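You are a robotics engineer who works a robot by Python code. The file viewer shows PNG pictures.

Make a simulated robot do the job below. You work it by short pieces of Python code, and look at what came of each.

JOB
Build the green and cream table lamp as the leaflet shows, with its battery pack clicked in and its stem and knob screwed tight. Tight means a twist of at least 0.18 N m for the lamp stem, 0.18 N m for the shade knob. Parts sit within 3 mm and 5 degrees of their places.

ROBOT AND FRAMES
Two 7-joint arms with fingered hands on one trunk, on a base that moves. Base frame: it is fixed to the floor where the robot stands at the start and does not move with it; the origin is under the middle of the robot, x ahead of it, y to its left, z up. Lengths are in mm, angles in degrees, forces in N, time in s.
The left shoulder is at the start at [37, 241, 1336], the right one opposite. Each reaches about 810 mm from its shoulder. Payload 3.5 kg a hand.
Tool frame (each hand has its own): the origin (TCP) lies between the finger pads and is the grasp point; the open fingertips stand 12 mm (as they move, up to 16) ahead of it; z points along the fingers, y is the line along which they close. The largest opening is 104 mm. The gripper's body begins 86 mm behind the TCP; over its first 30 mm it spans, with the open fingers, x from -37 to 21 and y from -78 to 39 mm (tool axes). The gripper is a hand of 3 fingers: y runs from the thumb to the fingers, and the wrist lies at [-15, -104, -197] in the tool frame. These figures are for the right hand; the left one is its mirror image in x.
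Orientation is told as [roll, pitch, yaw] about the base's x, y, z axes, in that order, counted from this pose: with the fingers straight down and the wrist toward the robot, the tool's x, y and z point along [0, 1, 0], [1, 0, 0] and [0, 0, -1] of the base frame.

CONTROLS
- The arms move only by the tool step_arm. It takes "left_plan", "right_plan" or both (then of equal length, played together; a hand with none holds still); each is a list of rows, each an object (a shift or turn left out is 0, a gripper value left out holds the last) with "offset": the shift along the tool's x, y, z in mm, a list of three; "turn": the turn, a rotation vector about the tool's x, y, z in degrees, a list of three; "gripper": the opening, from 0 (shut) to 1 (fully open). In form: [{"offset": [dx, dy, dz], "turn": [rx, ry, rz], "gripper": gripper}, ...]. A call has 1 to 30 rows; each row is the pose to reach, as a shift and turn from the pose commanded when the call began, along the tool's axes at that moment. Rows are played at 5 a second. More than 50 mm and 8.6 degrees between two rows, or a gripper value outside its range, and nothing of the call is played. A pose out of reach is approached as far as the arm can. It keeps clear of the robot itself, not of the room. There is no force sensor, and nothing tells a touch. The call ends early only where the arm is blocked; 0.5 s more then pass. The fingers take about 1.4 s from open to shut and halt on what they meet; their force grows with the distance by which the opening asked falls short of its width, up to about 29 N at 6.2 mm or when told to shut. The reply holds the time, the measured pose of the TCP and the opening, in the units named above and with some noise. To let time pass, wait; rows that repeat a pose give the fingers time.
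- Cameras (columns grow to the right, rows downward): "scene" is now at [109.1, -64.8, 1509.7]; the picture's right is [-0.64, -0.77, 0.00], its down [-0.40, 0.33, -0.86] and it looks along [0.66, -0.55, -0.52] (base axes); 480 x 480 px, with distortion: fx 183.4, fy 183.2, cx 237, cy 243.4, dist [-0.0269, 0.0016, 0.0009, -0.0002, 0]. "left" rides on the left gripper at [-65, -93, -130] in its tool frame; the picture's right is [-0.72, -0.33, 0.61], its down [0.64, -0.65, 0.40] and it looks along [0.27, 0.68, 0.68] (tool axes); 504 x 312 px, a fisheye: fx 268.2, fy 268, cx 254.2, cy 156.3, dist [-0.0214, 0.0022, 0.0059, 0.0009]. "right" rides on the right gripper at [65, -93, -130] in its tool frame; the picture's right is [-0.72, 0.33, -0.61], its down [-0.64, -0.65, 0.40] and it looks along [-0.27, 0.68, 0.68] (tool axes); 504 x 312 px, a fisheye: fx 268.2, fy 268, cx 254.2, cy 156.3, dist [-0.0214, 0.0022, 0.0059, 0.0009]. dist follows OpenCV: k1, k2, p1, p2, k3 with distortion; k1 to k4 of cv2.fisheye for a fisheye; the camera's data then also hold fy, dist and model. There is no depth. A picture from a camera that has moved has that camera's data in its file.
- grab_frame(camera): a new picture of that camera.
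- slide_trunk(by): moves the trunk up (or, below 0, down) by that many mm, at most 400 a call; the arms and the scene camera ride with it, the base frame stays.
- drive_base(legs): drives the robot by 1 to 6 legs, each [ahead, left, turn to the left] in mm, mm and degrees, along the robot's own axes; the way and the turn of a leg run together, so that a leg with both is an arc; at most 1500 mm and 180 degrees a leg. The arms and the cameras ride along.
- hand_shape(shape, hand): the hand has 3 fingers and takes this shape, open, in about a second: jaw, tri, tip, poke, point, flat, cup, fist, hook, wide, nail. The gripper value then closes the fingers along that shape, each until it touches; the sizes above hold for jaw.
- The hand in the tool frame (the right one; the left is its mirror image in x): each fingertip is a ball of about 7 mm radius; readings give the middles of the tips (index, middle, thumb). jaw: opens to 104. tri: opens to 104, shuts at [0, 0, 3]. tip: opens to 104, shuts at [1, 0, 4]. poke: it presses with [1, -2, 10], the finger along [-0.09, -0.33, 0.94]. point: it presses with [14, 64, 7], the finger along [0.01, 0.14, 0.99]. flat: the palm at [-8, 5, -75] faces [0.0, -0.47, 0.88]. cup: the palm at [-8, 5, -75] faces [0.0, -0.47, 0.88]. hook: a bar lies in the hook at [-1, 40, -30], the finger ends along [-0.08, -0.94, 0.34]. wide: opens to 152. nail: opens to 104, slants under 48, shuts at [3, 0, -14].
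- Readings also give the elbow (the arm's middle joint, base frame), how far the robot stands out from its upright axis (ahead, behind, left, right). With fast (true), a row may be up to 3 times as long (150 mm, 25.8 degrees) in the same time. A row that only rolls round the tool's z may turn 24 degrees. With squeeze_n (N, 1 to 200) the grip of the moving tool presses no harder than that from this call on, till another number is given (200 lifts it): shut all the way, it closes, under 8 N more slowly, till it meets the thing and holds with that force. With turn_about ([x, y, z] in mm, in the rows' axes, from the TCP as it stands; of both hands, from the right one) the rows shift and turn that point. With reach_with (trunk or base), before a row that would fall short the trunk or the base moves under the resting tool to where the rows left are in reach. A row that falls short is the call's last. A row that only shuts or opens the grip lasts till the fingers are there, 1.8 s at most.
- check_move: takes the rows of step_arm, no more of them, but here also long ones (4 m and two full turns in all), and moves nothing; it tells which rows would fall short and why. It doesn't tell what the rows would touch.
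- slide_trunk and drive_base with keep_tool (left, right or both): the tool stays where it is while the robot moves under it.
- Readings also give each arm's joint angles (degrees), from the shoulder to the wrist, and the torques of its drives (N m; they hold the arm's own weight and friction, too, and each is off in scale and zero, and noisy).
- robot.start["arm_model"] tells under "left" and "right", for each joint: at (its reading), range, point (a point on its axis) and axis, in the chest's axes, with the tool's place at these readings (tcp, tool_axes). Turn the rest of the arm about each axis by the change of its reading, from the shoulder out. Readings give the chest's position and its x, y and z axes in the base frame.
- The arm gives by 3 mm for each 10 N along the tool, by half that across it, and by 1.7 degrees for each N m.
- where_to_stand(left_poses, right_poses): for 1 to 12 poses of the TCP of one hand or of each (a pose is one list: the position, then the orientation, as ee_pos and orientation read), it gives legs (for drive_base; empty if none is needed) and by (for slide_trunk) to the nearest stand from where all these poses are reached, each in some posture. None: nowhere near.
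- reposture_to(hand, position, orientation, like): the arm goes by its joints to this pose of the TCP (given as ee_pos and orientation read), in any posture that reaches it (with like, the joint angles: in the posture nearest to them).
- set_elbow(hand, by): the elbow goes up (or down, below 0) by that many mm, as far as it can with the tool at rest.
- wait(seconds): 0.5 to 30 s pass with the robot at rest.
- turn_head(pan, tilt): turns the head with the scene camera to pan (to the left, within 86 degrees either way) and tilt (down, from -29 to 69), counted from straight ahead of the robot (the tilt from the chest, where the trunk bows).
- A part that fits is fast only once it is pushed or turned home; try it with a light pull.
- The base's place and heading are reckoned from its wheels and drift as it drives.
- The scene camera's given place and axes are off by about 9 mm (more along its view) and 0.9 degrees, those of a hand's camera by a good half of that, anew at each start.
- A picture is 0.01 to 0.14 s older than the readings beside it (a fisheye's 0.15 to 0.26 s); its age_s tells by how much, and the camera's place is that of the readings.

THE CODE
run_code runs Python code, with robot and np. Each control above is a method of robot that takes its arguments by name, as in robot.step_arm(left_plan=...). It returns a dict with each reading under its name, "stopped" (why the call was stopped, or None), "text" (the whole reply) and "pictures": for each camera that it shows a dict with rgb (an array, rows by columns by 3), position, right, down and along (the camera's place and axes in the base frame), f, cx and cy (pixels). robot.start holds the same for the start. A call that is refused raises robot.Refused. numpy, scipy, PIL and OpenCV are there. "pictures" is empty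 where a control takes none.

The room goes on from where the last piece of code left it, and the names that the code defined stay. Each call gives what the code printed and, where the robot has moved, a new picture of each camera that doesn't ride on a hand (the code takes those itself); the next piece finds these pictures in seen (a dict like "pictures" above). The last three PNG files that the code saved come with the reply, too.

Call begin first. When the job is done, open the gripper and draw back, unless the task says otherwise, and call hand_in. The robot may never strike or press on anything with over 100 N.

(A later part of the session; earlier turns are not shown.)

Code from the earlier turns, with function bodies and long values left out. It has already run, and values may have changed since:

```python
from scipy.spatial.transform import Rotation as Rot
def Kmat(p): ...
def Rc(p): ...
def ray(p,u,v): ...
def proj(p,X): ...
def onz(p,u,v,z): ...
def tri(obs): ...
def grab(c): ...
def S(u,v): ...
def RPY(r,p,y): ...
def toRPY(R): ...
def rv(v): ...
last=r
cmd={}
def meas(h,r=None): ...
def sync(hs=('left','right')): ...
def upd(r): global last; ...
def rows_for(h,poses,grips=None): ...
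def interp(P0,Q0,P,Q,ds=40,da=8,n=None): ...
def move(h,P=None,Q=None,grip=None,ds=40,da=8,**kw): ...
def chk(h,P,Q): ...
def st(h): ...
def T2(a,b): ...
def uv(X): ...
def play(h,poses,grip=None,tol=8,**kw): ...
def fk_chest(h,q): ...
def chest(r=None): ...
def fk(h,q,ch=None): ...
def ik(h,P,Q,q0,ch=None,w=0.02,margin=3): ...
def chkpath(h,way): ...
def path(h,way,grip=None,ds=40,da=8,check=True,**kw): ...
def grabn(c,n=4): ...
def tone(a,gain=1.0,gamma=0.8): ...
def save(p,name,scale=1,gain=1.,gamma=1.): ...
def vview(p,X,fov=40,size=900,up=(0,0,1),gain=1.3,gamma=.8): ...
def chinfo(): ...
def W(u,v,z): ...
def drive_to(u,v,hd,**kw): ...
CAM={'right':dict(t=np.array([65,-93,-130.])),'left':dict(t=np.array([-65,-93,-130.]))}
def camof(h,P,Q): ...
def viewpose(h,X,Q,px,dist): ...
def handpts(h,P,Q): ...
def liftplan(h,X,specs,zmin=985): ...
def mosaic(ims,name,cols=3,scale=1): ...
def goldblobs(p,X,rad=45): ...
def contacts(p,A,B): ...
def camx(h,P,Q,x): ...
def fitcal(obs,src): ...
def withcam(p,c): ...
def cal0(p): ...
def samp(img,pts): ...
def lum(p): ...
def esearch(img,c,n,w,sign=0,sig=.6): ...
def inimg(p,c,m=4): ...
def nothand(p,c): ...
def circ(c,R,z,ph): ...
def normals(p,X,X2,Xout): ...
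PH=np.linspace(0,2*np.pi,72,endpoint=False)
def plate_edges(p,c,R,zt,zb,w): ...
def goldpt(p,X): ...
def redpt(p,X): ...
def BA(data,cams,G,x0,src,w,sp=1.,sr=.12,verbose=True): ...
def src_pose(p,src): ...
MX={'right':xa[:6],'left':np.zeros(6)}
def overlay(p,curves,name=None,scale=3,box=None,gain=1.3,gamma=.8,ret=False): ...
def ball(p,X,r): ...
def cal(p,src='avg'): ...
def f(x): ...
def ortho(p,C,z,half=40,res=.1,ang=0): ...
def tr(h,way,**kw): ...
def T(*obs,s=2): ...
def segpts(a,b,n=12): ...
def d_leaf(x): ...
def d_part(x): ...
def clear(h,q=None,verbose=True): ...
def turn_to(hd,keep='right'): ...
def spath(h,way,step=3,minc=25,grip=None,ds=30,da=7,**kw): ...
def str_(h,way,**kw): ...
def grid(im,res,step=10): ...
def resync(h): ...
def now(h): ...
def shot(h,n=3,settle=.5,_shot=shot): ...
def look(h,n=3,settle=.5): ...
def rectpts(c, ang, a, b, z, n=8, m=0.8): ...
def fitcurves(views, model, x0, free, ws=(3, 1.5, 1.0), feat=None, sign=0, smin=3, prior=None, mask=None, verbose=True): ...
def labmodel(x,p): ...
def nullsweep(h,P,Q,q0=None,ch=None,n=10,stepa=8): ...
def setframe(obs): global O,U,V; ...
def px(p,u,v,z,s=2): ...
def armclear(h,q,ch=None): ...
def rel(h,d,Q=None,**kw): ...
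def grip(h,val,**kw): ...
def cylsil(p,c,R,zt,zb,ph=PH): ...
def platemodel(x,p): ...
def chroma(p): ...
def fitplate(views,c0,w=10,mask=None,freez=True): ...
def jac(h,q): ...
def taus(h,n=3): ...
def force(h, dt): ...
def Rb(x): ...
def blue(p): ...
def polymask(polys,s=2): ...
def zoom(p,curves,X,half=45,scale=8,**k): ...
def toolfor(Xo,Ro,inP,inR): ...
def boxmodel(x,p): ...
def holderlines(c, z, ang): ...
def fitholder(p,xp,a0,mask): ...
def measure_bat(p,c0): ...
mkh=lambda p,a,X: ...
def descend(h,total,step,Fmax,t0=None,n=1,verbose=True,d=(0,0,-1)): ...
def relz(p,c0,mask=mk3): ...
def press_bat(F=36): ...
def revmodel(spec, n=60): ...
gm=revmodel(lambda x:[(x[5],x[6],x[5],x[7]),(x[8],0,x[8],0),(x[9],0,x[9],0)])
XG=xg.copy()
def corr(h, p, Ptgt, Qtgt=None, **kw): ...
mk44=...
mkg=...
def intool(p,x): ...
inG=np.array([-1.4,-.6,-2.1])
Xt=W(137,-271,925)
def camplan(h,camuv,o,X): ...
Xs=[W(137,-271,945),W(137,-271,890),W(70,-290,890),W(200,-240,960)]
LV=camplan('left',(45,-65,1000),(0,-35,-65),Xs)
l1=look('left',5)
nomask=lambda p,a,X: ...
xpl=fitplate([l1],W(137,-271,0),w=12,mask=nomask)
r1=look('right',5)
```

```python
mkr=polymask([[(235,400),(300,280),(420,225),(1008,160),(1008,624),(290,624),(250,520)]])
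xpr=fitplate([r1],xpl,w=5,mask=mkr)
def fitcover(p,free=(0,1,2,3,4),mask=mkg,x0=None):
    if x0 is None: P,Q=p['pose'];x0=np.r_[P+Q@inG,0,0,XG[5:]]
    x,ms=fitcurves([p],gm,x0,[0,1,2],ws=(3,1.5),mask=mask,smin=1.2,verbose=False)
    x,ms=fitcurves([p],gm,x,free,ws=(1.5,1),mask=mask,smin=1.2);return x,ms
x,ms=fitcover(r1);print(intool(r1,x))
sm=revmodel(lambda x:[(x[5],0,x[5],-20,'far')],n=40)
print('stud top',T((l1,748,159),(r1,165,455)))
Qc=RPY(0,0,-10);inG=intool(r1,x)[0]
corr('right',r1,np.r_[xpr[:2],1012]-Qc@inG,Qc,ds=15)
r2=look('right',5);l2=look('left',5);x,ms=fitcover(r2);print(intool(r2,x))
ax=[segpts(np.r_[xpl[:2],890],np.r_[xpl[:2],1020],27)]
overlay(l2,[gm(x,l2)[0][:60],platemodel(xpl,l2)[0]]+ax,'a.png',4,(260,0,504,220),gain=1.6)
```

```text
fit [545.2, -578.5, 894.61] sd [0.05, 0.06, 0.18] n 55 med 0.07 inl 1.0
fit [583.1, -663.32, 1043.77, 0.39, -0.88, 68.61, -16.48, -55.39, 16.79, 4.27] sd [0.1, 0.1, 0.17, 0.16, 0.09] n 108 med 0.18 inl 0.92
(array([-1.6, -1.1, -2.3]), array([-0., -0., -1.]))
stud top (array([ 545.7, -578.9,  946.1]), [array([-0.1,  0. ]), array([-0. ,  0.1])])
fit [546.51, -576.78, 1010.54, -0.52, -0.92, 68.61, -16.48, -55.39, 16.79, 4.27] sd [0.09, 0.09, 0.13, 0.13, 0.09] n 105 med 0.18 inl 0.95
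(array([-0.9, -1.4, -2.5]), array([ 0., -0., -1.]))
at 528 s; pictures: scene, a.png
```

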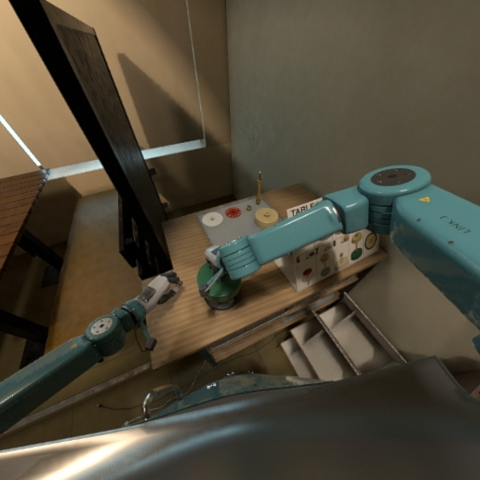

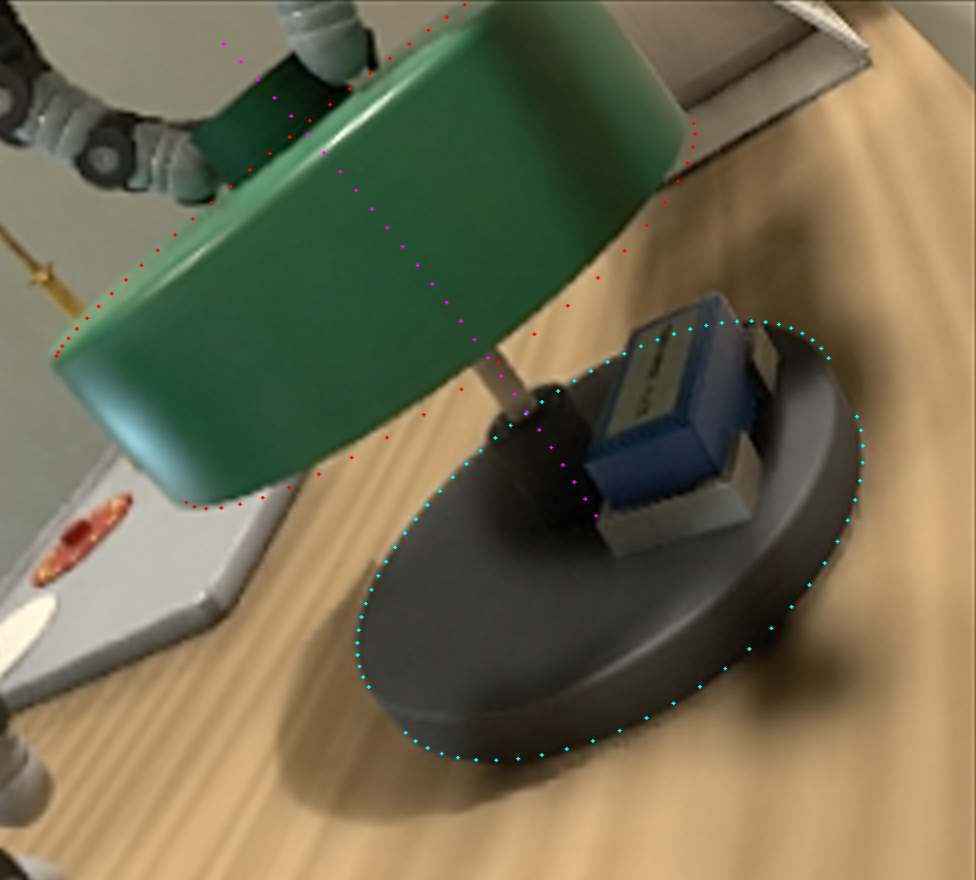

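```python
def sidelines(x,p,Rt,zt,Rb_,zb,n=10):
    R=Rot.from_euler('xy',x[3:5],degrees=True).as_matrix();cam=R.T@(p['position']-x[:3]);d=np.hypot(*cam[:2]);a0=np.arctan2(cam[1],cam[0])
    nz=(Rb_-Rt)/(zt-zb);da=np.arccos(np.clip((Rt-nz*(cam[2]-zt))/d,-1,1));t=np.linspace(.1,.9,n);L=[[],[],[],[]]
    for s in(1,-1):
        a=a0+s*da;f=lambda t,e:np.c_[(Rt+(Rb_-Rt)*t+e)*np.cos(a),(Rt+(Rb_-Rt)*t+e)*np.sin(a),zt+(zb-zt)*t]@R.T+x[:3]
        L[0].append(f(t,0));L[1].append(f(t+.01,0));L[2].append(f(t,.5));L[3].append(np.full(n,da>.3))
    return [np.concatenate(a) for a in L]
def joinm(*ms): return [np.concatenate(a) for a in zip(*ms)]
gbody=revmodel(lambda x:[(x[5],x[6],x[5],x[7])],n=90);ghub=revmodel(lambda x:[(x[8],0,x[8],0),(x[9],0,x[9],0)],n=30)
def gm2(x,p):
    h_=ghub(x,p)
    if p['hand']=='left': h_[3][:]=False
    return joinm(gbody(x,p),h_,sidelines(x,p,x[5],x[6],x[5],x[7]))
def mkboth(mr,ml=nomask): return lambda p,a,X:(mr if p['hand']=='right' else ml)(p,a,X)
x2,ms=fitcurves([r2,l2],gm2,x,range(8),ws=(7,5,3,1.5,1),mask=mkboth(mkg),smin=1.5)
x2,ms=fitcurves([r2,l2],gm2,x2,range(10),ws=(1.5,1),mask=mkboth(mkg),smin=1.5)
def vis(m): return m[0][m[3]]
mosaic([overlay(l2,[vis(gm2(x2,l2))],scale=4,box=(260,0,480,212),gain=1.6,ret=True),overlay(r2,[vis(gm2(x2,r2))],scale=4,box=(110,100,330,312),gain=1.6,ret=True)],'a.png',2)
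```

```text
fit [547.61, -577.91, 1008.73, 0.04, -0.24, 69.56, -16.09, -52.22, 16.79, 4.27] sd [0.07, 0.11, 0.18, 0.12, 0.09, 0.12, 0.23, 0.2] n 164 med 0.21 inl 0.83
fit [547.67, -578.07, 1008.61, 0.15, -0.16, 69.62, -15.86, -52.23, 17.13, 4.49] sd [0.07, 0.09, 0.13, 0.13, 0.08, 0.1, 0.2, 0.17, 0.1, 0.04] n 163 med 0.16 inl 0.85
at 528 s; pictures: a.png
```

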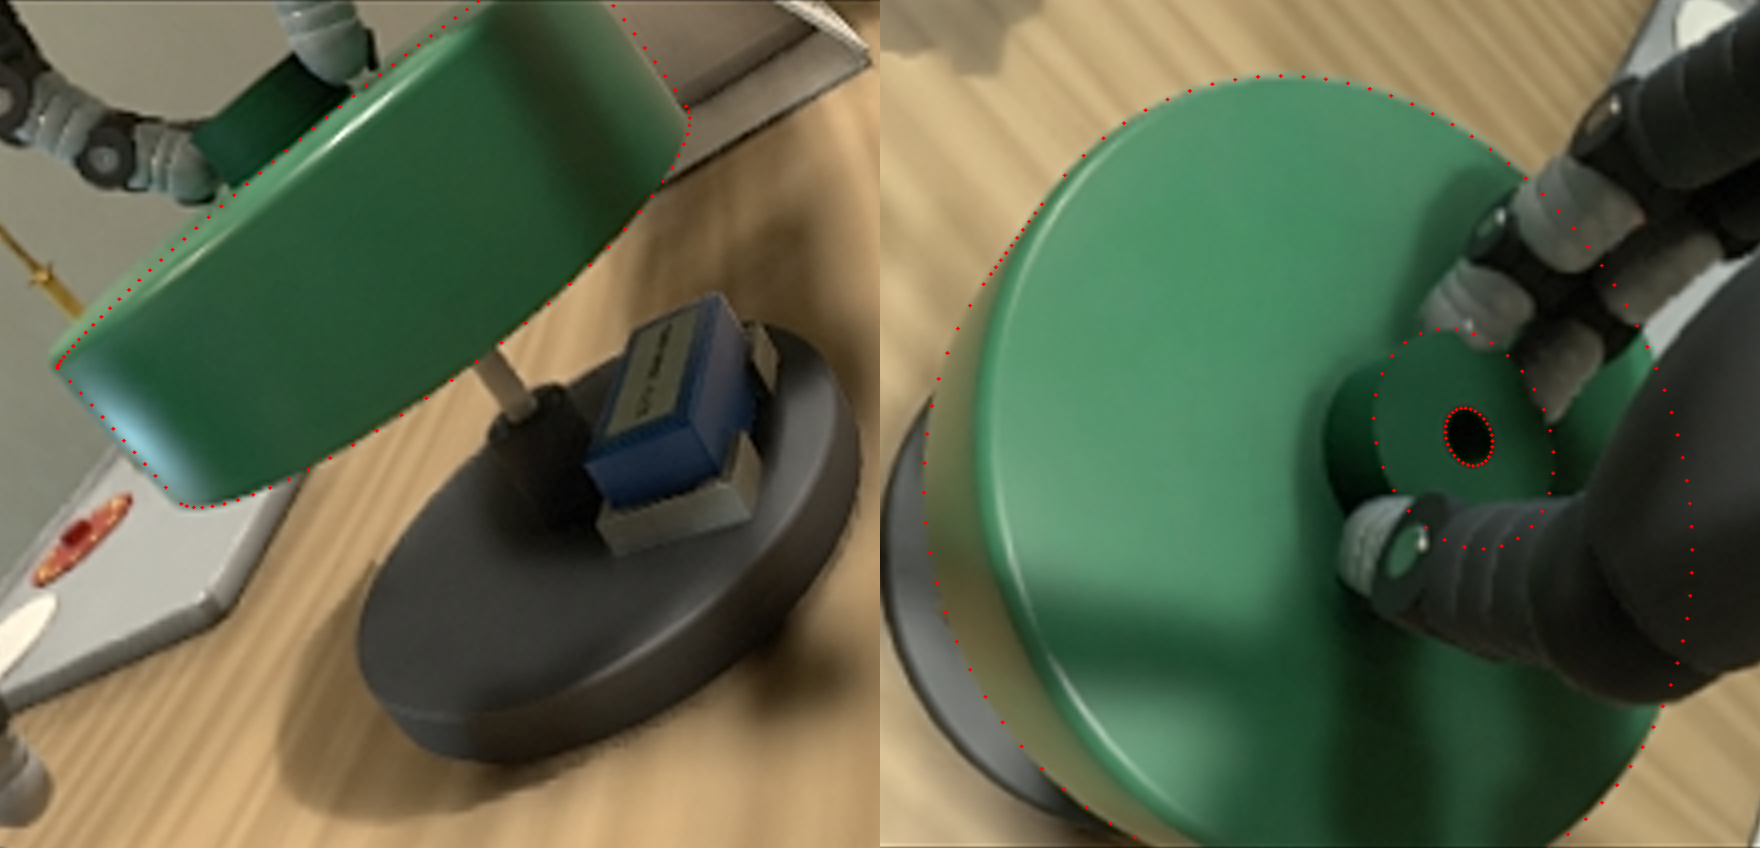

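```python
XG[5:]=x2[5:]
def lat(p,X):
    d=np.array(X[:2])-p['position'][:2];d/=np.linalg.norm(d);return np.array([-d[1],d[0]])
def solve2(items):
    A=np.array([a for a,b in items]);b=np.array([b for a,b in items]);print('lateral offsets',np.round(b,2),'dirs',np.round(A,2).tolist());return np.linalg.lstsq(A,b,rcond=None)[0]
def cover_off(x0):
    r=look('right',4);l=look('left',4)
    xr_,_=fitcurves([r],gm2,np.r_[r['pose'][0]+r['pose'][1]@inG,0,0,XG[5:]],[0,1,2],ws=(3,1.5,1),mask=mkg,smin=1.5)
    xl_,_=fitcurves([l],gm2,xr_,[0,1,2],ws=(4,2,1),mask=nomask,smin=1.5)
    o=solve2([(lat(r,xr_),lat(r,xr_)@(xr_-np.r_[xpr,np.zeros(7)])[:2]),(lat(l,xl_),lat(l,xl_)@(xl_[:2]-xpl[:2]))]);print('offset',o)
    mosaic([overlay(l,[vis(gm2(xl_,l)),platemodel(xpl,l)[0]],scale=4,box=(280,0,500,212),gain=1.6,ret=True),overlay(r,[vis(gm2(xr_,r))],scale=4,box=(110,100,330,312),gain=1.6,ret=True)],'a.png',2)
    return o,xr_,xl_
inG=intool(r2,x2)[0]
rel('right',[-1.9,-1.0,-38],ds=10)
o,xr_,xl_=cover_off(x2)
```

```text
fit [545.38, -578.24, 970.82, 0.0, 0.0, 69.62, -15.86, -52.23, 17.13, 4.49] sd [0.09, 0.04, 0.12] n 90 med 0.18 inl 0.78
fit [546.45, -578.37, 970.6, 0.0, 0.0, 69.62, -15.86, -52.23, 17.13, 4.49] sd [0.07, 0.17, 0.1] n 66 med 0.19 inl 0.88
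lateral offsets [0.3 0.8] dirs [[0.72, 0.69], [0.99, 0.17]]
offset [ 0.9 -0.5]
at 530 s; pictures: scene, a.png
```

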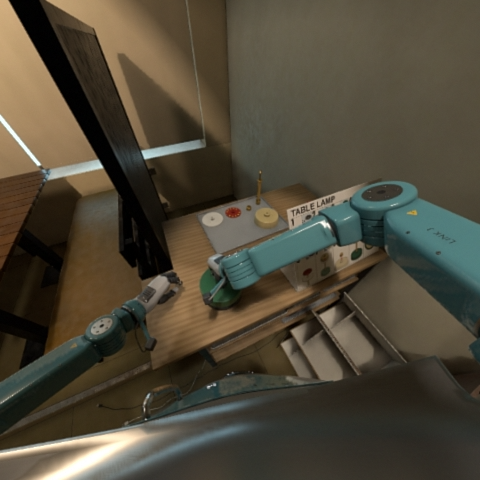

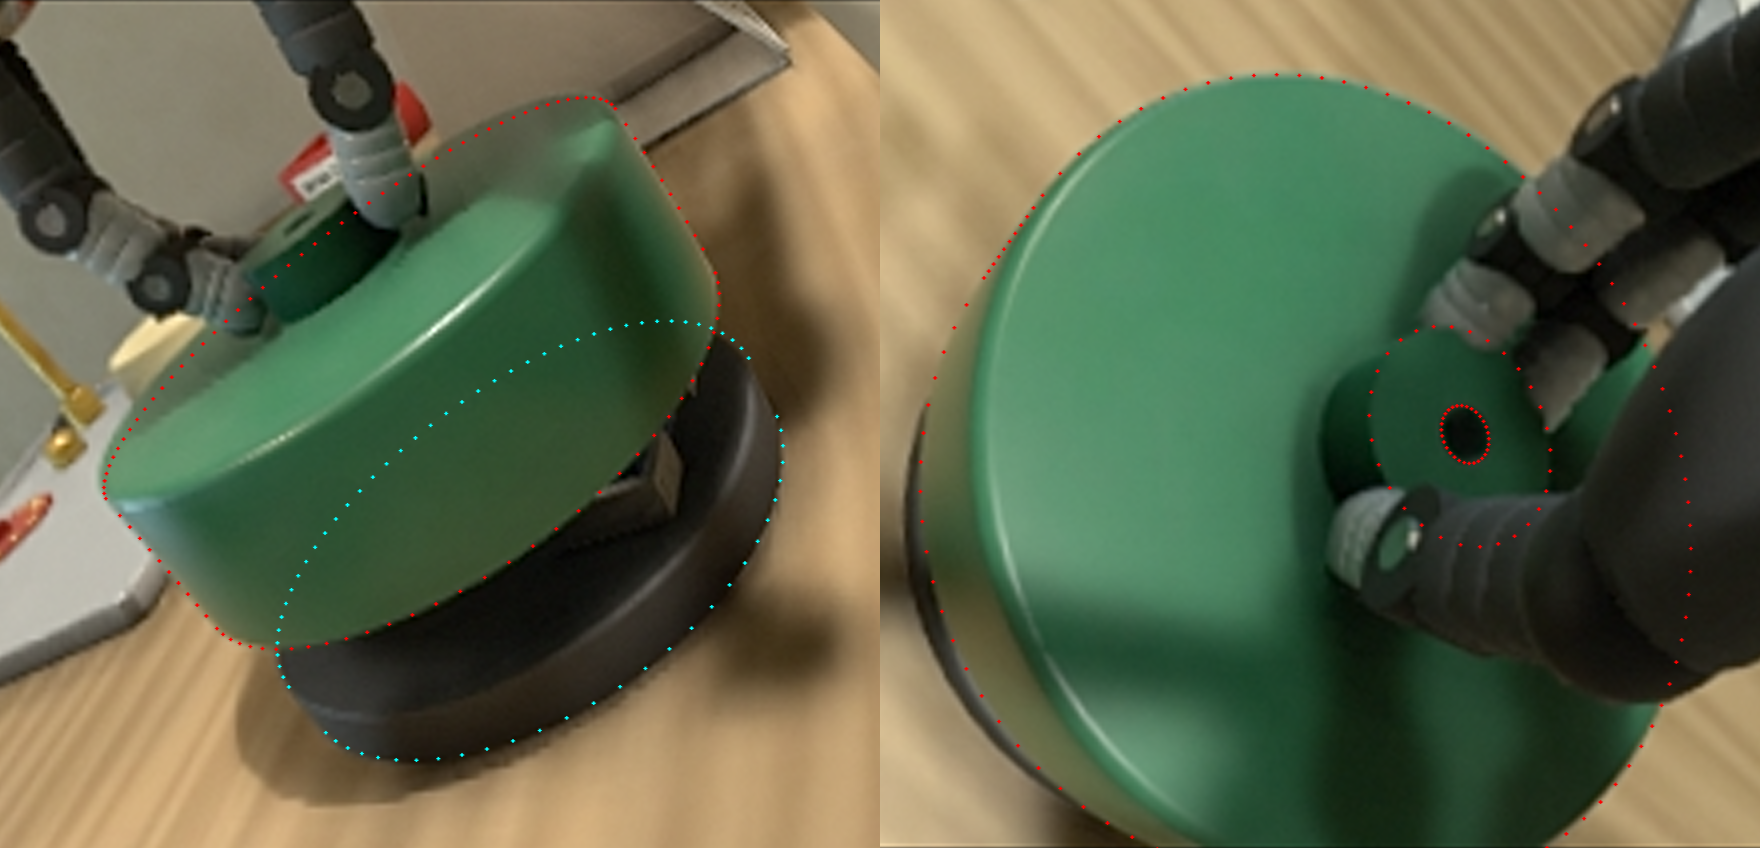

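```python
def insert(h,total,step,Fmax,t0=None,kl=.18,dead=1.0,verbose=True):
    if t0 is None: t0=taus(h,3)
    done=0;adj=np.zeros(3)
    while done<total-1e-6:
        s=min(step,total-done);rel(h,adj+[0,0,-s],tol=30);done+=s
        t=taus(h,1);F=force(h,t-t0);Fl=np.hypot(*F[:2]);adj=np.r_[F[:2]*kl,0] if Fl>dead else np.zeros(3)
        if verbose: print('moved %.1f cmd'%done,cmd[h][0],'pos',now(h)[0],'F',F,'t7 %.2f'%(t-t0)[6])
        if F[2]>Fmax: break
    return done,F
rel('right',[-.7,.3,-3]);t0=taus('right')
insert('right',36,2,3,t0)
l=look('left');r=look('right')
mosaic([overlay(l,[],scale=4,box=(280,0,500,212),gain=1.6,ret=True),overlay(r,[],scale=4,box=(110,100,330,312),gain=1.6,ret=True)],'a.png',2)
```

```text
moved 2.0 cmd [ 544.3 -578.1  965.2] pos [ 545.6 -577.1  965.3] F [-0.1 -0.1  0.1] t7 0.00
moved 4.0 cmd [ 544.3 -578.1  963.2] pos [ 545.  -576.1  962.8] F [0.3 0.1 0.3] t7 -0.03
moved 6.0 cmd [ 544.3 -578.1  961.2] pos [ 544.4 -576.   961.8] F [0.6 0.1 0. ] t7 -0.03
moved 8.0 cmd [ 544.3 -578.1  959.2] pos [ 544.5 -576.1  958.6] F [ 0.5  0.  -0.6] t7 -0.01
moved 10.0 cmd [ 544.3 -578.1  957.2] pos [ 545.1 -575.9  957.1] F [ 0.3 -0.1 -0.3] t7 0.00
moved 12.0 cmd [ 544.3 -578.1  955.2] pos [ 544.4 -576.4  954.5] F [ 0.1 -0.2  0.2] t7 0.00
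moved 14.0 cmd [ 544.3 -578.1  953.2] pos [ 544.7 -576.6  953.1] F [ 0.  -0.1  0. ] t7 0.00
moved 16.0 cmd [ 544.3 -578.1  951.2] pos [ 544.6 -576.8  950.6] F [ 0.1 -0.1 -0.1] t7 -0.01
moved 18.0 cmd [ 544.3 -578.1  949.2] pos [ 544.5 -576.8  948.2] F [0.6 0.2 0.3] t7 -0.04
moved 20.0 cmd [ 544.3 -578.1  947.2] pos [ 544.6 -577.5  947.3] F [ 0.4 -0.1  0.1] t7 0.00
moved 22.0 cmd [ 544.3 -578.1  945.2] pos [ 544.7 -577.3  944.3] F [ 0.2 -0.   0.1] t7 0.01
moved 24.0 cmd [ 544.3 -578.1  943.2] pos [ 545.3 -576.9  942.3] F [ 0.4 -0.2 -0.1] t7 0.00
moved 26.0 cmd [ 544.3 -578.1  941.2] pos [ 544.6 -577.2  941. ] F [ 0.3 -0.2 -0.2] t7 0.00
moved 28.0 cmd [ 544.3 -578.1  939.2] pos [ 545.1 -576.4  939.3] F [ 0.2 -0.1 -0.1] t7 0.00
moved 30.0 cmd [ 544.3 -578.1  937.2] pos [ 545.  -577.2  936.8] F [ 0.4 -0.1 -0.3] t7 0.00
moved 32.0 cmd [ 544.3 -578.1  935.2] pos [ 544.8 -577.3  935.2] F [ 0.2 -0.1  1.7] t7 0.00
moved 34.0 cmd [ 544.3 -578.1  933.2] pos [ 544.9 -577.4  935. ] F [0.1 0.7 5.6] t7 -0.09
at 551 s; pictures: scene, a.png
```

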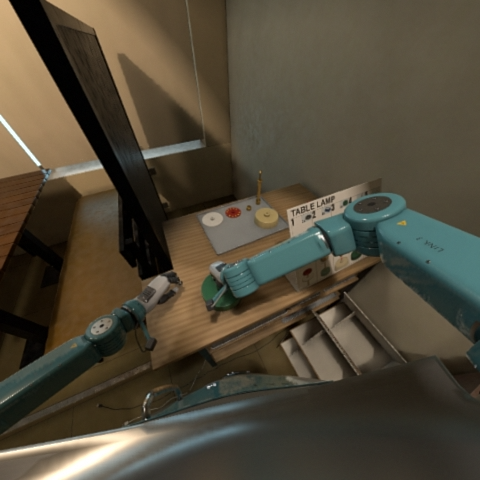

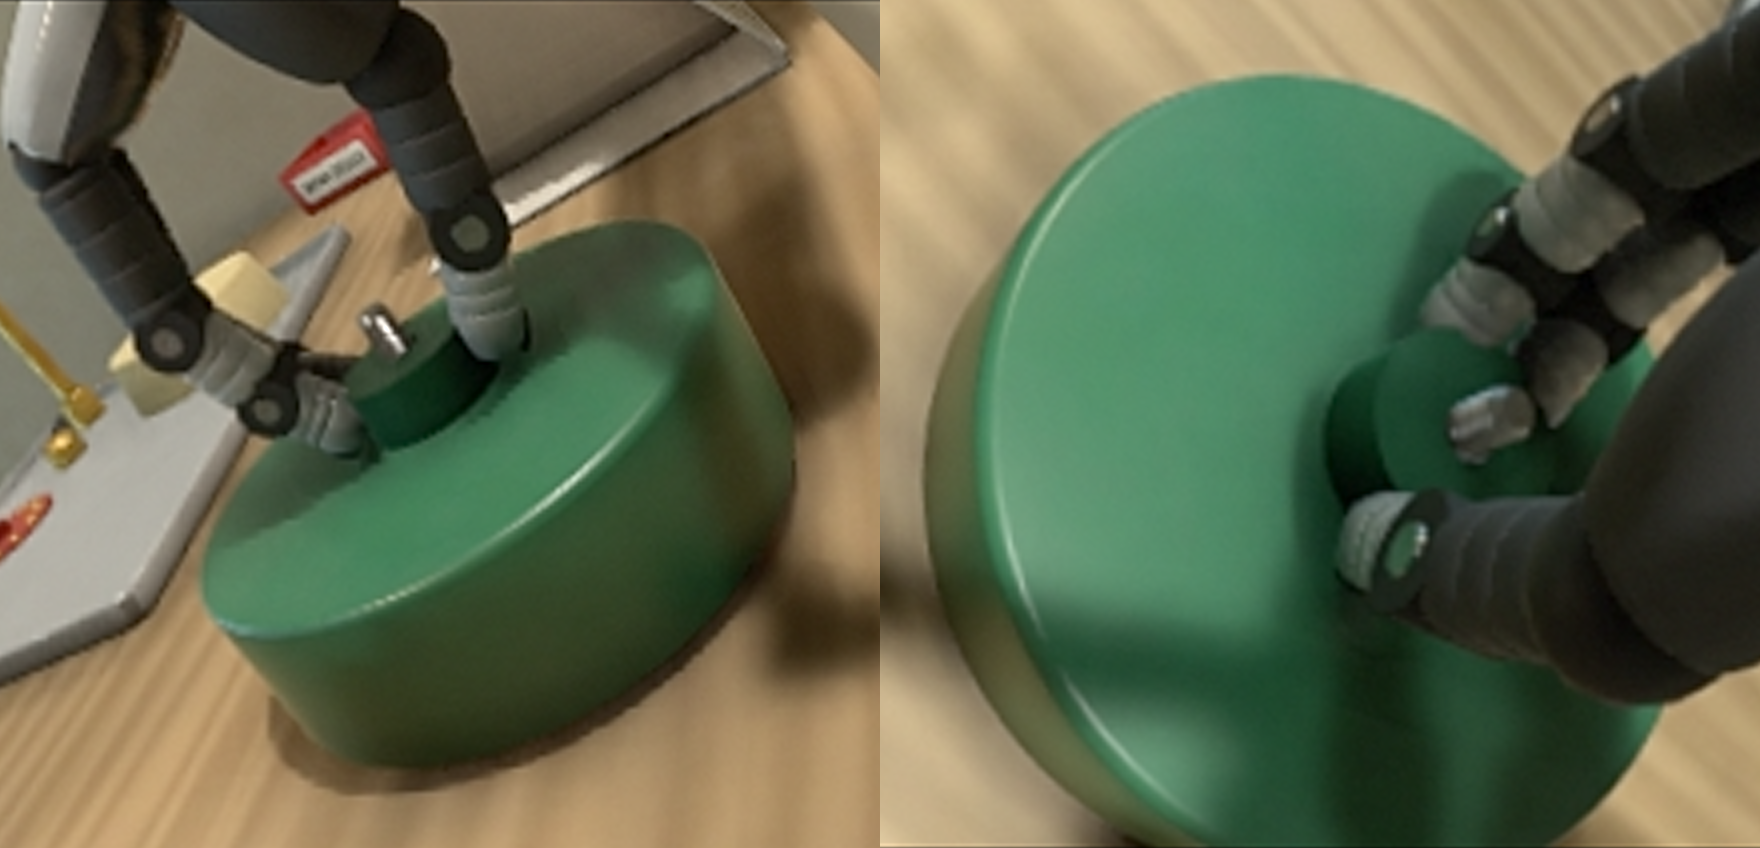

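```python
d,F=insert('right',6,2,13,t0)
rel('right',[0,0,d+2.2],tol=30);grip('right',.45);rel('right',[0,0,50],ds=12)
l=look('left',4);r=look('right',4)
x0=np.r_[xpl[:2],937,0,0,XG[5:]]
xl_,_=fitcurves([l],gm2,x0,[0,1,2],ws=(3,2,1),mask=nomask,smin=1.5)
xr_,_=fitcurves([r],gm2,x0,[0,1,2],ws=(3,2,1),mask=mk44,smin=1.5)
mosaic([overlay(l,[vis(gm2(xl_,l))],scale=4,box=(280,0,500,212),gain=1.6,ret=True),overlay(r,[vis(gm2(xr_,r))],scale=4,box=(90,100,310,312),gain=1.6,ret=True)],'a.png',2)
```

```text
moved 2.0 cmd [ 544.3 -578.1  931.2] pos [ 545.7 -577.7  935.6] F [-1.9 -0.5  9.6] t7 -0.06
moved 4.0 cmd [ 544.  -578.2  929.2] pos [ 545.4 -577.7  935.2] F [-1.8 -0.1 11.9] t7 -0.10
moved 6.0 cmd [ 543.7 -578.3  927.2] pos [ 545.6 -577.3  935.5] F [-1.9 -1.5 16.5] t7 -0.04
right opening 47.6 [[6.5, 31.2, 3.6], [-10.9, 30.7, 3.6], [-1.2, -32.5, 3.5]]
fit [545.05, -578.91, 938.74, 0.0, 0.0, 69.62, -15.86, -52.23, 17.13, 4.49] sd [0.06, 0.22, 0.09] n 85 med 0.24 inl 0.68
fit [544.82, -579.16, 936.13, 0.0, 0.0, 69.62, -15.86, -52.23, 17.13, 4.49] sd [0.08, 0.04, 0.13] n 114 med 0.17 inl 0.87
at 559 s; pictures: scene, a.png
```

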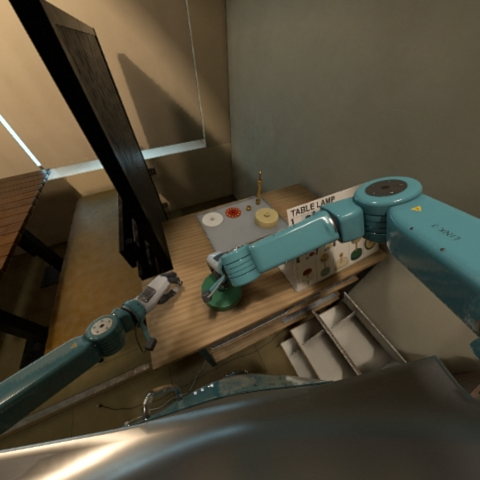

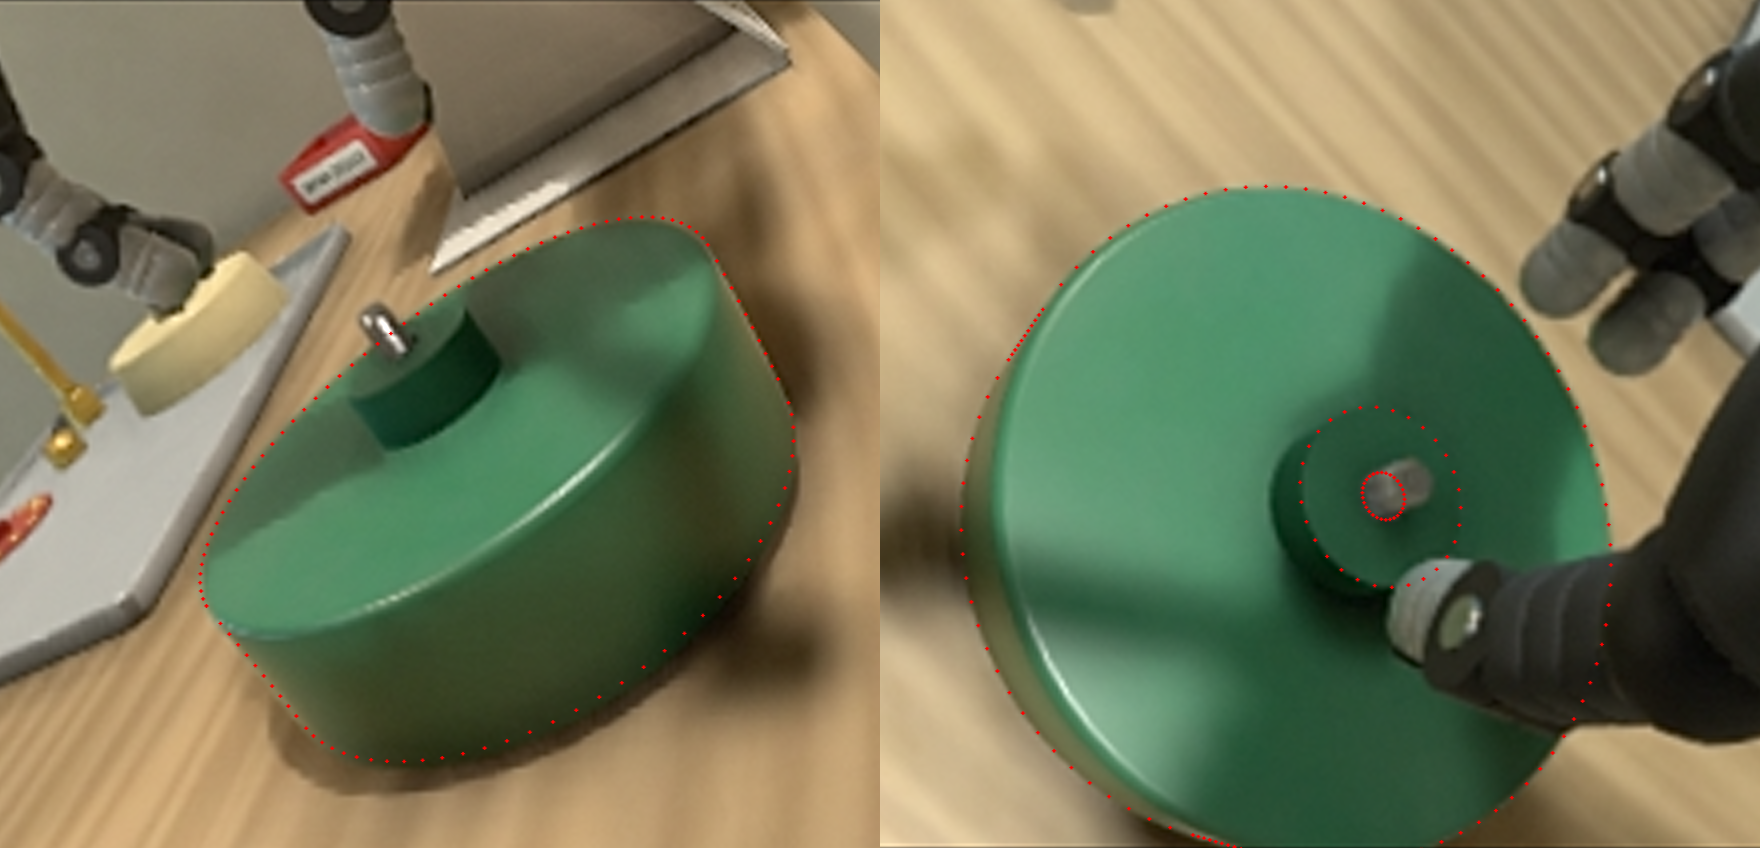

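```python
LPARK=(W(175,-70,1220),RPY(0,0,-35))
resync('left');resync('right')
spath('left',[(LV[0]+[0,0,90],LV[1]),LPARK],minc=10)
str_('right',[((180,-320,1100),(0,0,-25)),((310,-440,1190),(0,0,-45))])
x,y,h0=last['robot x, y, heading'];d=rv([0,0,-h0])@(W(-242,-222,0)-[x,y,0])
upd(robot.drive_base(legs=[[float(d[0]),float(d[1]),0.]],keep_tool='right'));sync();clear('right');clear('left')
turn_to(5);clear('right');clear('left');st('right')
str_('right',[((380,-500,1190),(0,0,-45))])
turn_to(38);clear('right');clear('left');st('right')
s1=look('right');save(s1,'a.png',2,1.3,.8)
```

```text
left clear leaf arm/hand 498 390  partition arm/hand 173 49 tcp [ 175.8  -71.6 1216.7] elbow [  75.6  241.6 1320.6] shoulder [-163.5   59.  1356. ]
right clear leaf arm/hand 191 103  partition arm/hand 234 192 tcp [ 307.1 -441.9 1192.9] elbow [ -27.7 -553.2 1392.6] shoulder [-290.7 -406.3 1360.6]
right clear leaf arm/hand 188 105  partition arm/hand 231 189 tcp [ 309.3 -440.2 1192.4] elbow [   2.7 -588.9 1393.5] shoulder [-269.6 -460.5 1360.1]
left clear leaf arm/hand 448 339  partition arm/hand 154 30 tcp [ 195.3 -127.  1216.1] elbow [  94.3  188.1 1325.8] shoulder [-143.5    3.7 1360.2]
base at [-240.5 -221.5] 6.7
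right clear leaf arm/hand 177 119  partition arm/hand 218 175 tcp [ 315.1 -424.4 1191.7] elbow [  97.  -643.2 1380.6] shoulder [-118.5 -431.1 1361.5]
left clear leaf arm/hand 637 573  partition arm/hand 324 216 tcp [  51.7  116.1 1216.6] elbow [-220.5  305.8 1326.1] shoulder [-298.1   15.1 1361.4]
right pos [ 673.5 -774.1 1192.3] rpy [  0.3  -0.1 -43.4] open 47.2 q [102.6  71.6 -96.6 120.7  57.8 -96.1  96.6] elbow [405.7, -927.3, 1380.5] t 577.2
right clear leaf arm/hand 171 133  partition arm/hand 272 242 tcp [ 380.3 -500.1 1190.5] elbow [  82.9 -657.4 1374. ] shoulder [-118.4 -431.4 1361.4]
base at [-239.1 -217.6] 38.6
right clear leaf arm/hand 138 138  partition arm/hand 265 234 tcp [ 383.9 -492.2 1191.5] elbow [  70.  -620.9 1324.3] shoulder [ -25.  -336.1 1365.4]
left clear leaf arm/hand 704 708  partition arm/hand 526 484 tcp [-170.1  218.8 1217.7] elbow [-501.9  234.9 1329.2] shoulder [-413.4  -52.5 1365.4]
right pos [ 721.4 -856.5 1191.2] rpy [  0.    0.2 -44.2] open 47.2 q [105.4 131.6 -89.4 121.6  53.1 -90.9  67.9] elbow [386.0, -899.3, 1327.2] t 583.9
at 584 s; pictures: scene, a.png
```

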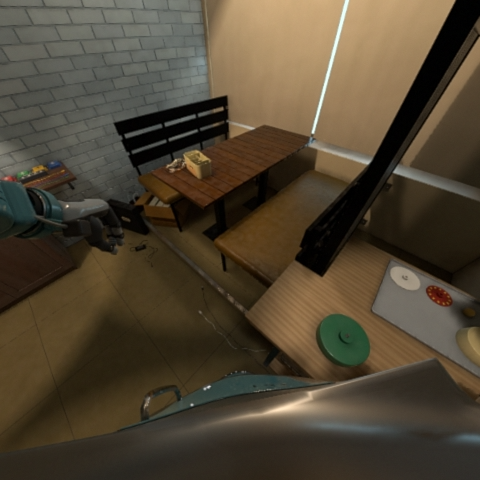

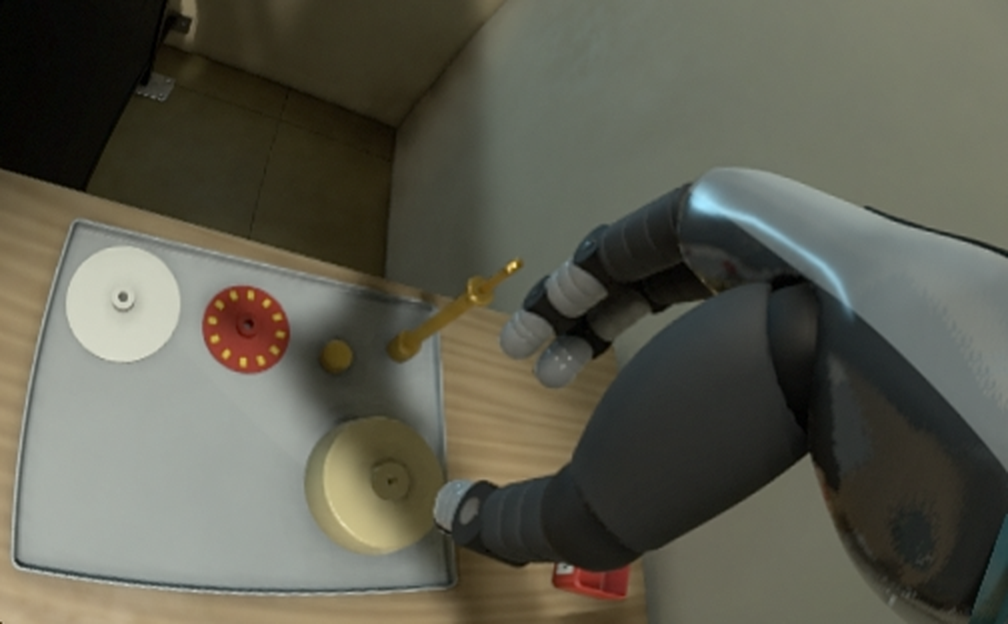

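```python
setframe(dict(white=px(s1,123,296,895.1),red=px(s1,248,322,893.5),cream=px(s1,392,481,927.2)))
resync('right')
str_('right',[((420,-560,1110),(0,0,-70))],grip=.8);s2=look('right',5)
str_('right',[((410,-580,1040),(0,-5,-75))]);s3=look('right',5)
str_('right',[((440,-580,1150),(0,0,-40)),((500,-640,1150),(0,0,-20))]);s4=look('right',5);st('right')
save(s2,'a.png',2,1.3,.8);save(s3,'b.png',2,1.3,.8);save(s4,'c.png',2,1.3,.8)
```

```text
frame [ 478.8 -268.6] -13.45 res [[0.4, -0.2], [0.4, 1.3], [-0.8, -1.1]] robot [-240.3 -222.3]
right clear leaf arm/hand 108 176  partition arm/hand 290 290 tcp [ 420.2 -559.6 1110.1] elbow [ 103.9 -614.  1320.4] shoulder [ -31.5 -347.8 1371.2]
right clear leaf arm/hand 71 160  partition arm/hand 287 299 tcp [ 410.7 -577.8 1040.1] elbow [ 107.5 -609.4 1311.9] shoulder [ -30.8 -347.1 1374.1]
right clear leaf arm/hand 130 232  partition arm/hand 349 409 tcp [ 499.9 -639.6 1148.7] elbow [ 116.7 -609.6 1336.4] shoulder [ -31.6 -347.1 1366.1]
right pos [  816.3 -1006.3  1148.7] rpy [ -0.1  -0.1 -20.3] open 83.6 q [104.9 118.9 -95.6  65.9  77.6 -55.8   7.2] elbow [451.8, -887.0, 1338.5] t 591.8
at 592 s; pictures: scene, a.png, b.png, c.png
```

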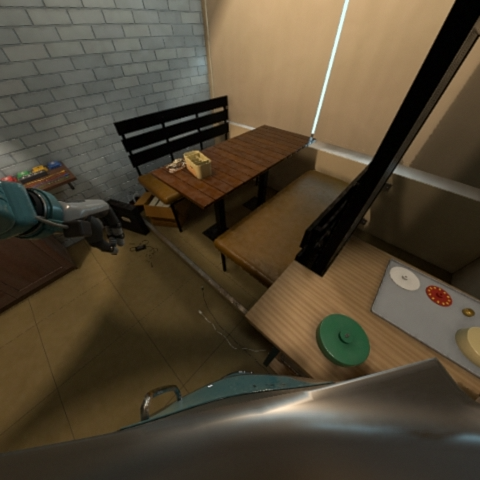

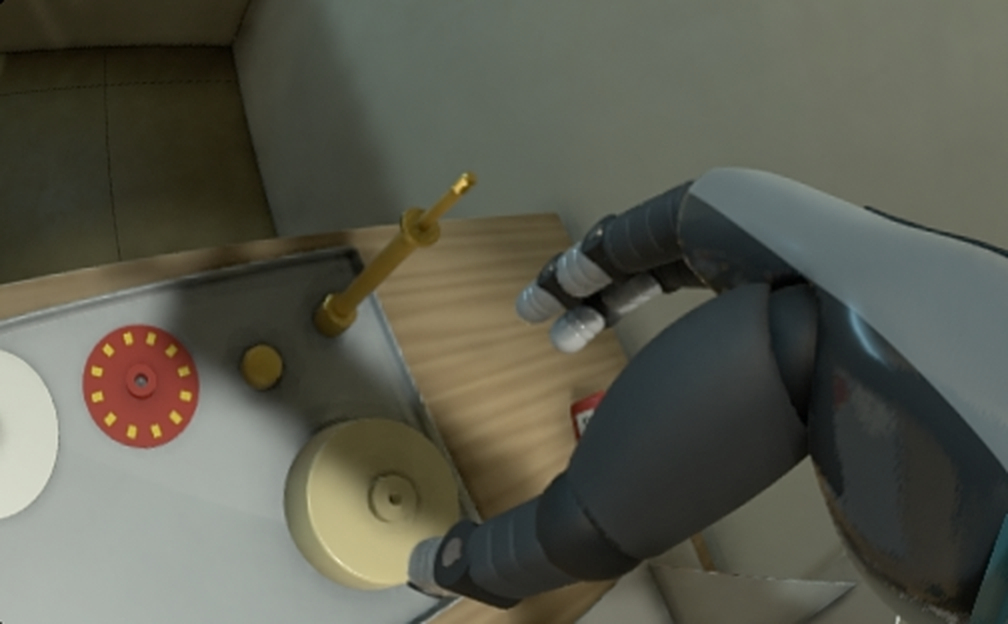

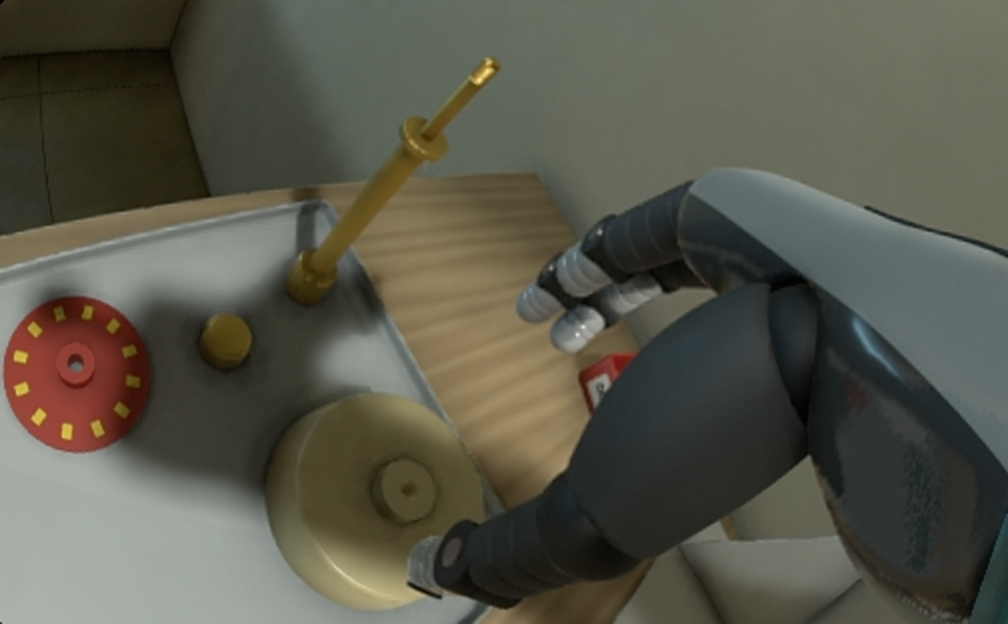

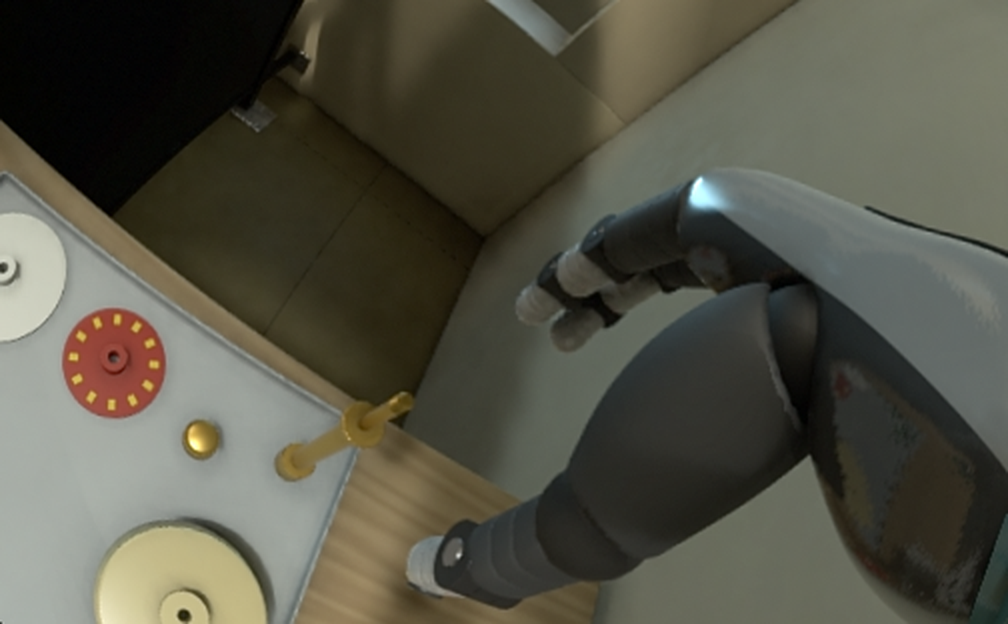

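```python
Xt,e=T((s1,517,263),(s2,467,179),(s3,491,64),(s4,405,401));print('top',Xt,e)
Xc_,e=T((s1,481,291),(s2,423,227),(s3,428,137),(s4,366,423));print('collar',Xc_,e)
def rodmodel(x,p):
    # x: foot-bottom centre, tilt, Rfoot,Hfoot,Rshaft,zcollar_bot,zcollar_top,Rcollar,Rpin,ztop
    Rf,Hf,Rs,zc0,zc1,Rc_,Rp,zt=x[5:13]
    m=joinm(sidelines(x,p,Rf,Hf,Rf,0,4),sidelines(x,p,Rs,zc0-14,Rs,Hf+8,14),sidelines(x,p,Rp,zt-1,Rp,zc1+14,6),
      rev2(x,p,[(Rf,Hf,Rf,0,'near'),(Rc_,zc1,Rc_,zc0,'all'),(Rp,zt,Rp,zt-5,'far')]))
    return m
def rev2(x,p,spec,n=20): return revmodel(lambda x:spec,n)(x,p)
def gold(p):
    A=p['rgb'];return 300*(A[...,0]-A[...,2])/(A.sum(2)+10)
x0=np.r_[Xt[:2],884.7,0,0,10.5,22,6.3,Xc_[2]-884.7-4,Xc_[2]-884.7,11,3.8,Xt[2]-884.7]
xs,ms=fitcurves([s1,s2,s3,s4],rodmodel,x0,[0,1,5,7,8,9,10,11,12],ws=(2.5,1.5,1),feat=gold,sign=-1,smin=5)
mosaic([zoom(p,[vis(rodmodel(xs,p))],xs[:3]+[0,0,115],75,4,gain=1.7) for p in(s2,s3,s4)],'a.png',3)
```

```text
top [  845.4 -1008.3  1069.1] [array([0.4, 0.3]), array([ 0.5, -0.3]), array([-0.3,  1. ]), array([-0.4, -1.2])]
collar [  844.9 -1009.6  1023.2] [array([0.4, 0.1]), array([-0.3, -0.8]), array([-0.3,  0.2]), array([-0.6,  0.5])]
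fit [845.9, -1009.53, 884.7, 0.0, 0.0, 12.63, 22.0, 6.18, 135.06, 138.26, 11.71, 3.37, 184.71] sd [0.07, 0.14, 0.1, 0.07, 0.28, 0.22, 0.17, 0.09, 0.16] n 298 med 0.31 inl 0.7
at 592 s; pictures: a.png
```

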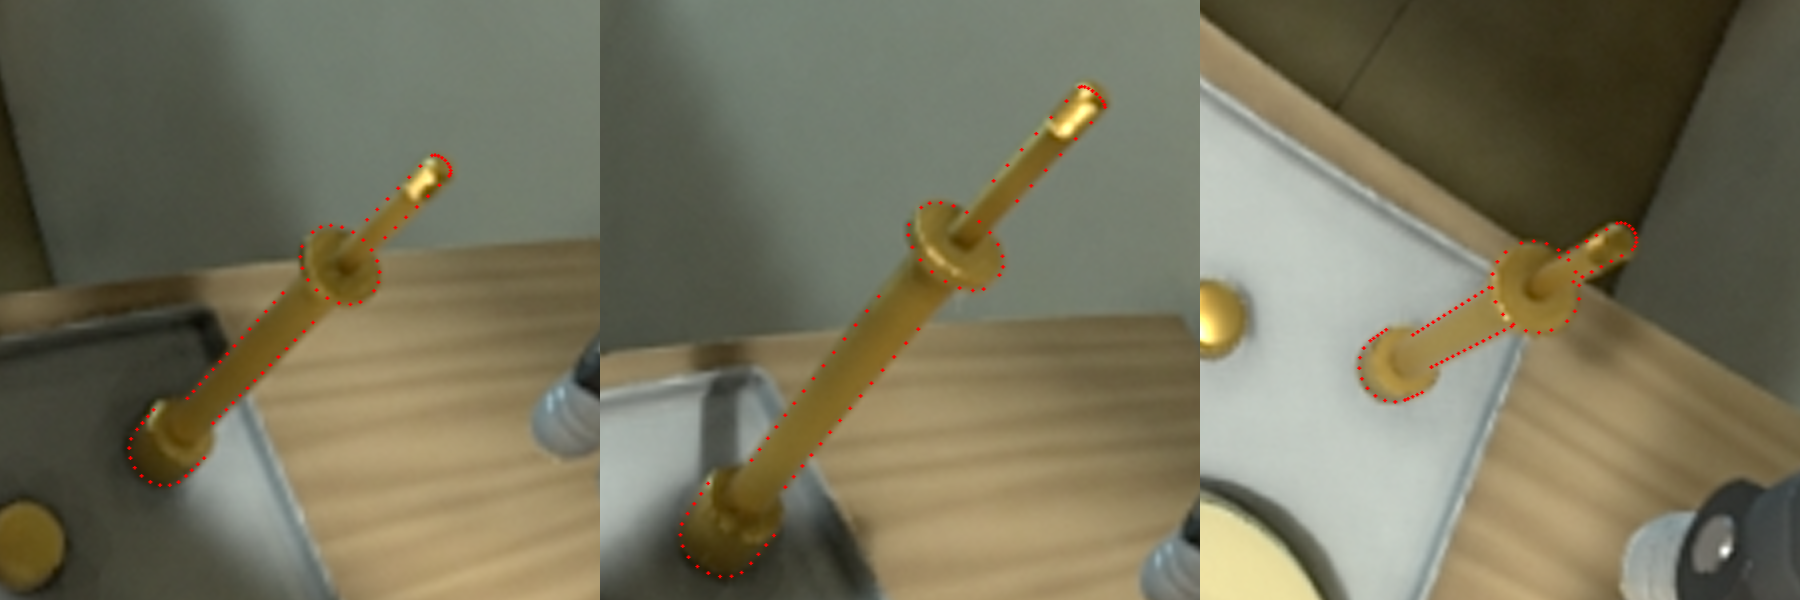

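```python
XS=xs.copy();XS[5]=12.2;XS[6]=20
def toolcam(h): return camx(h,np.zeros(3),np.eye(3),MX[h])
def onx(u,v,x0,s=2):
    c=toolcam('right');d=ray(c,u/s-.25,v/s-.25);return c['position']+d*(x0-c['position'][0])/d[0]
print('cap 47',onx(470,510,8),'cap19',onx(487,470,8),'cap5',onx(497,441,8),'cap84',onx(454,551,8))
grip('right',.09);p=look('right')
c=toolcam('right')
def toolcirc(cx,R,z): return circ(cx,R,z,PH[::2])
overlay(p,[proj(c,toolcirc([-2,0],11.7,4-17)),proj(c,toolcirc([-2,0],11.7,4-27)),proj(c,toolcirc([-2,0],6,4)),proj(c,toolcirc([-2,0],3,-64))]+[proj(c,ball(c,t,7)) for t in p['tips']],'a.png',4,(200,100,440,300),gain=2)
print(p['tips'])
upd(robot.hand_shape(shape='tri',hand='right'));grip('right',.09);p=look('right');print(p['tips'])
overlay(p,[proj(c,toolcirc([0,0],11.7,4-17)),proj(c,toolcirc([0,0],11.7,4-27)),proj(c,toolcirc([0,0],6,4)),proj(c,toolcirc([0,0],3,-64))]+[proj(c,ball(c,t,7)) for t in p['tips']],'b.png',4,(200,100,440,300),gain=2)
```

```text
cap 47 [  8.  -40.6 -17.4] cap19 [  8.  -29.1 -17. ] cap5 [  8.  -19.8 -15.6] cap84 [  8.  -51.6 -18.5]
right opening 9.5 [[5.6, 12.0, 3.9], [-11.1, 11.1, 3.5], [0.0, -12.2, 2.7]]
[[  5.6  12.    3.9]
 [-11.1  11.1   3.5]
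 [  0.  -12.2   2.7]]
right opening 8.6 [[9.4, 11.8, 4.2], [-8.9, 10.7, 4.1], [0.5, -11.7, 3.2]]
[[  8.7  11.8   4. ]
 [ -8.7  12.    3.7]
 [ -0.6 -13.1   3.4]]
at 598 s; pictures: scene, a.png, b.png
```

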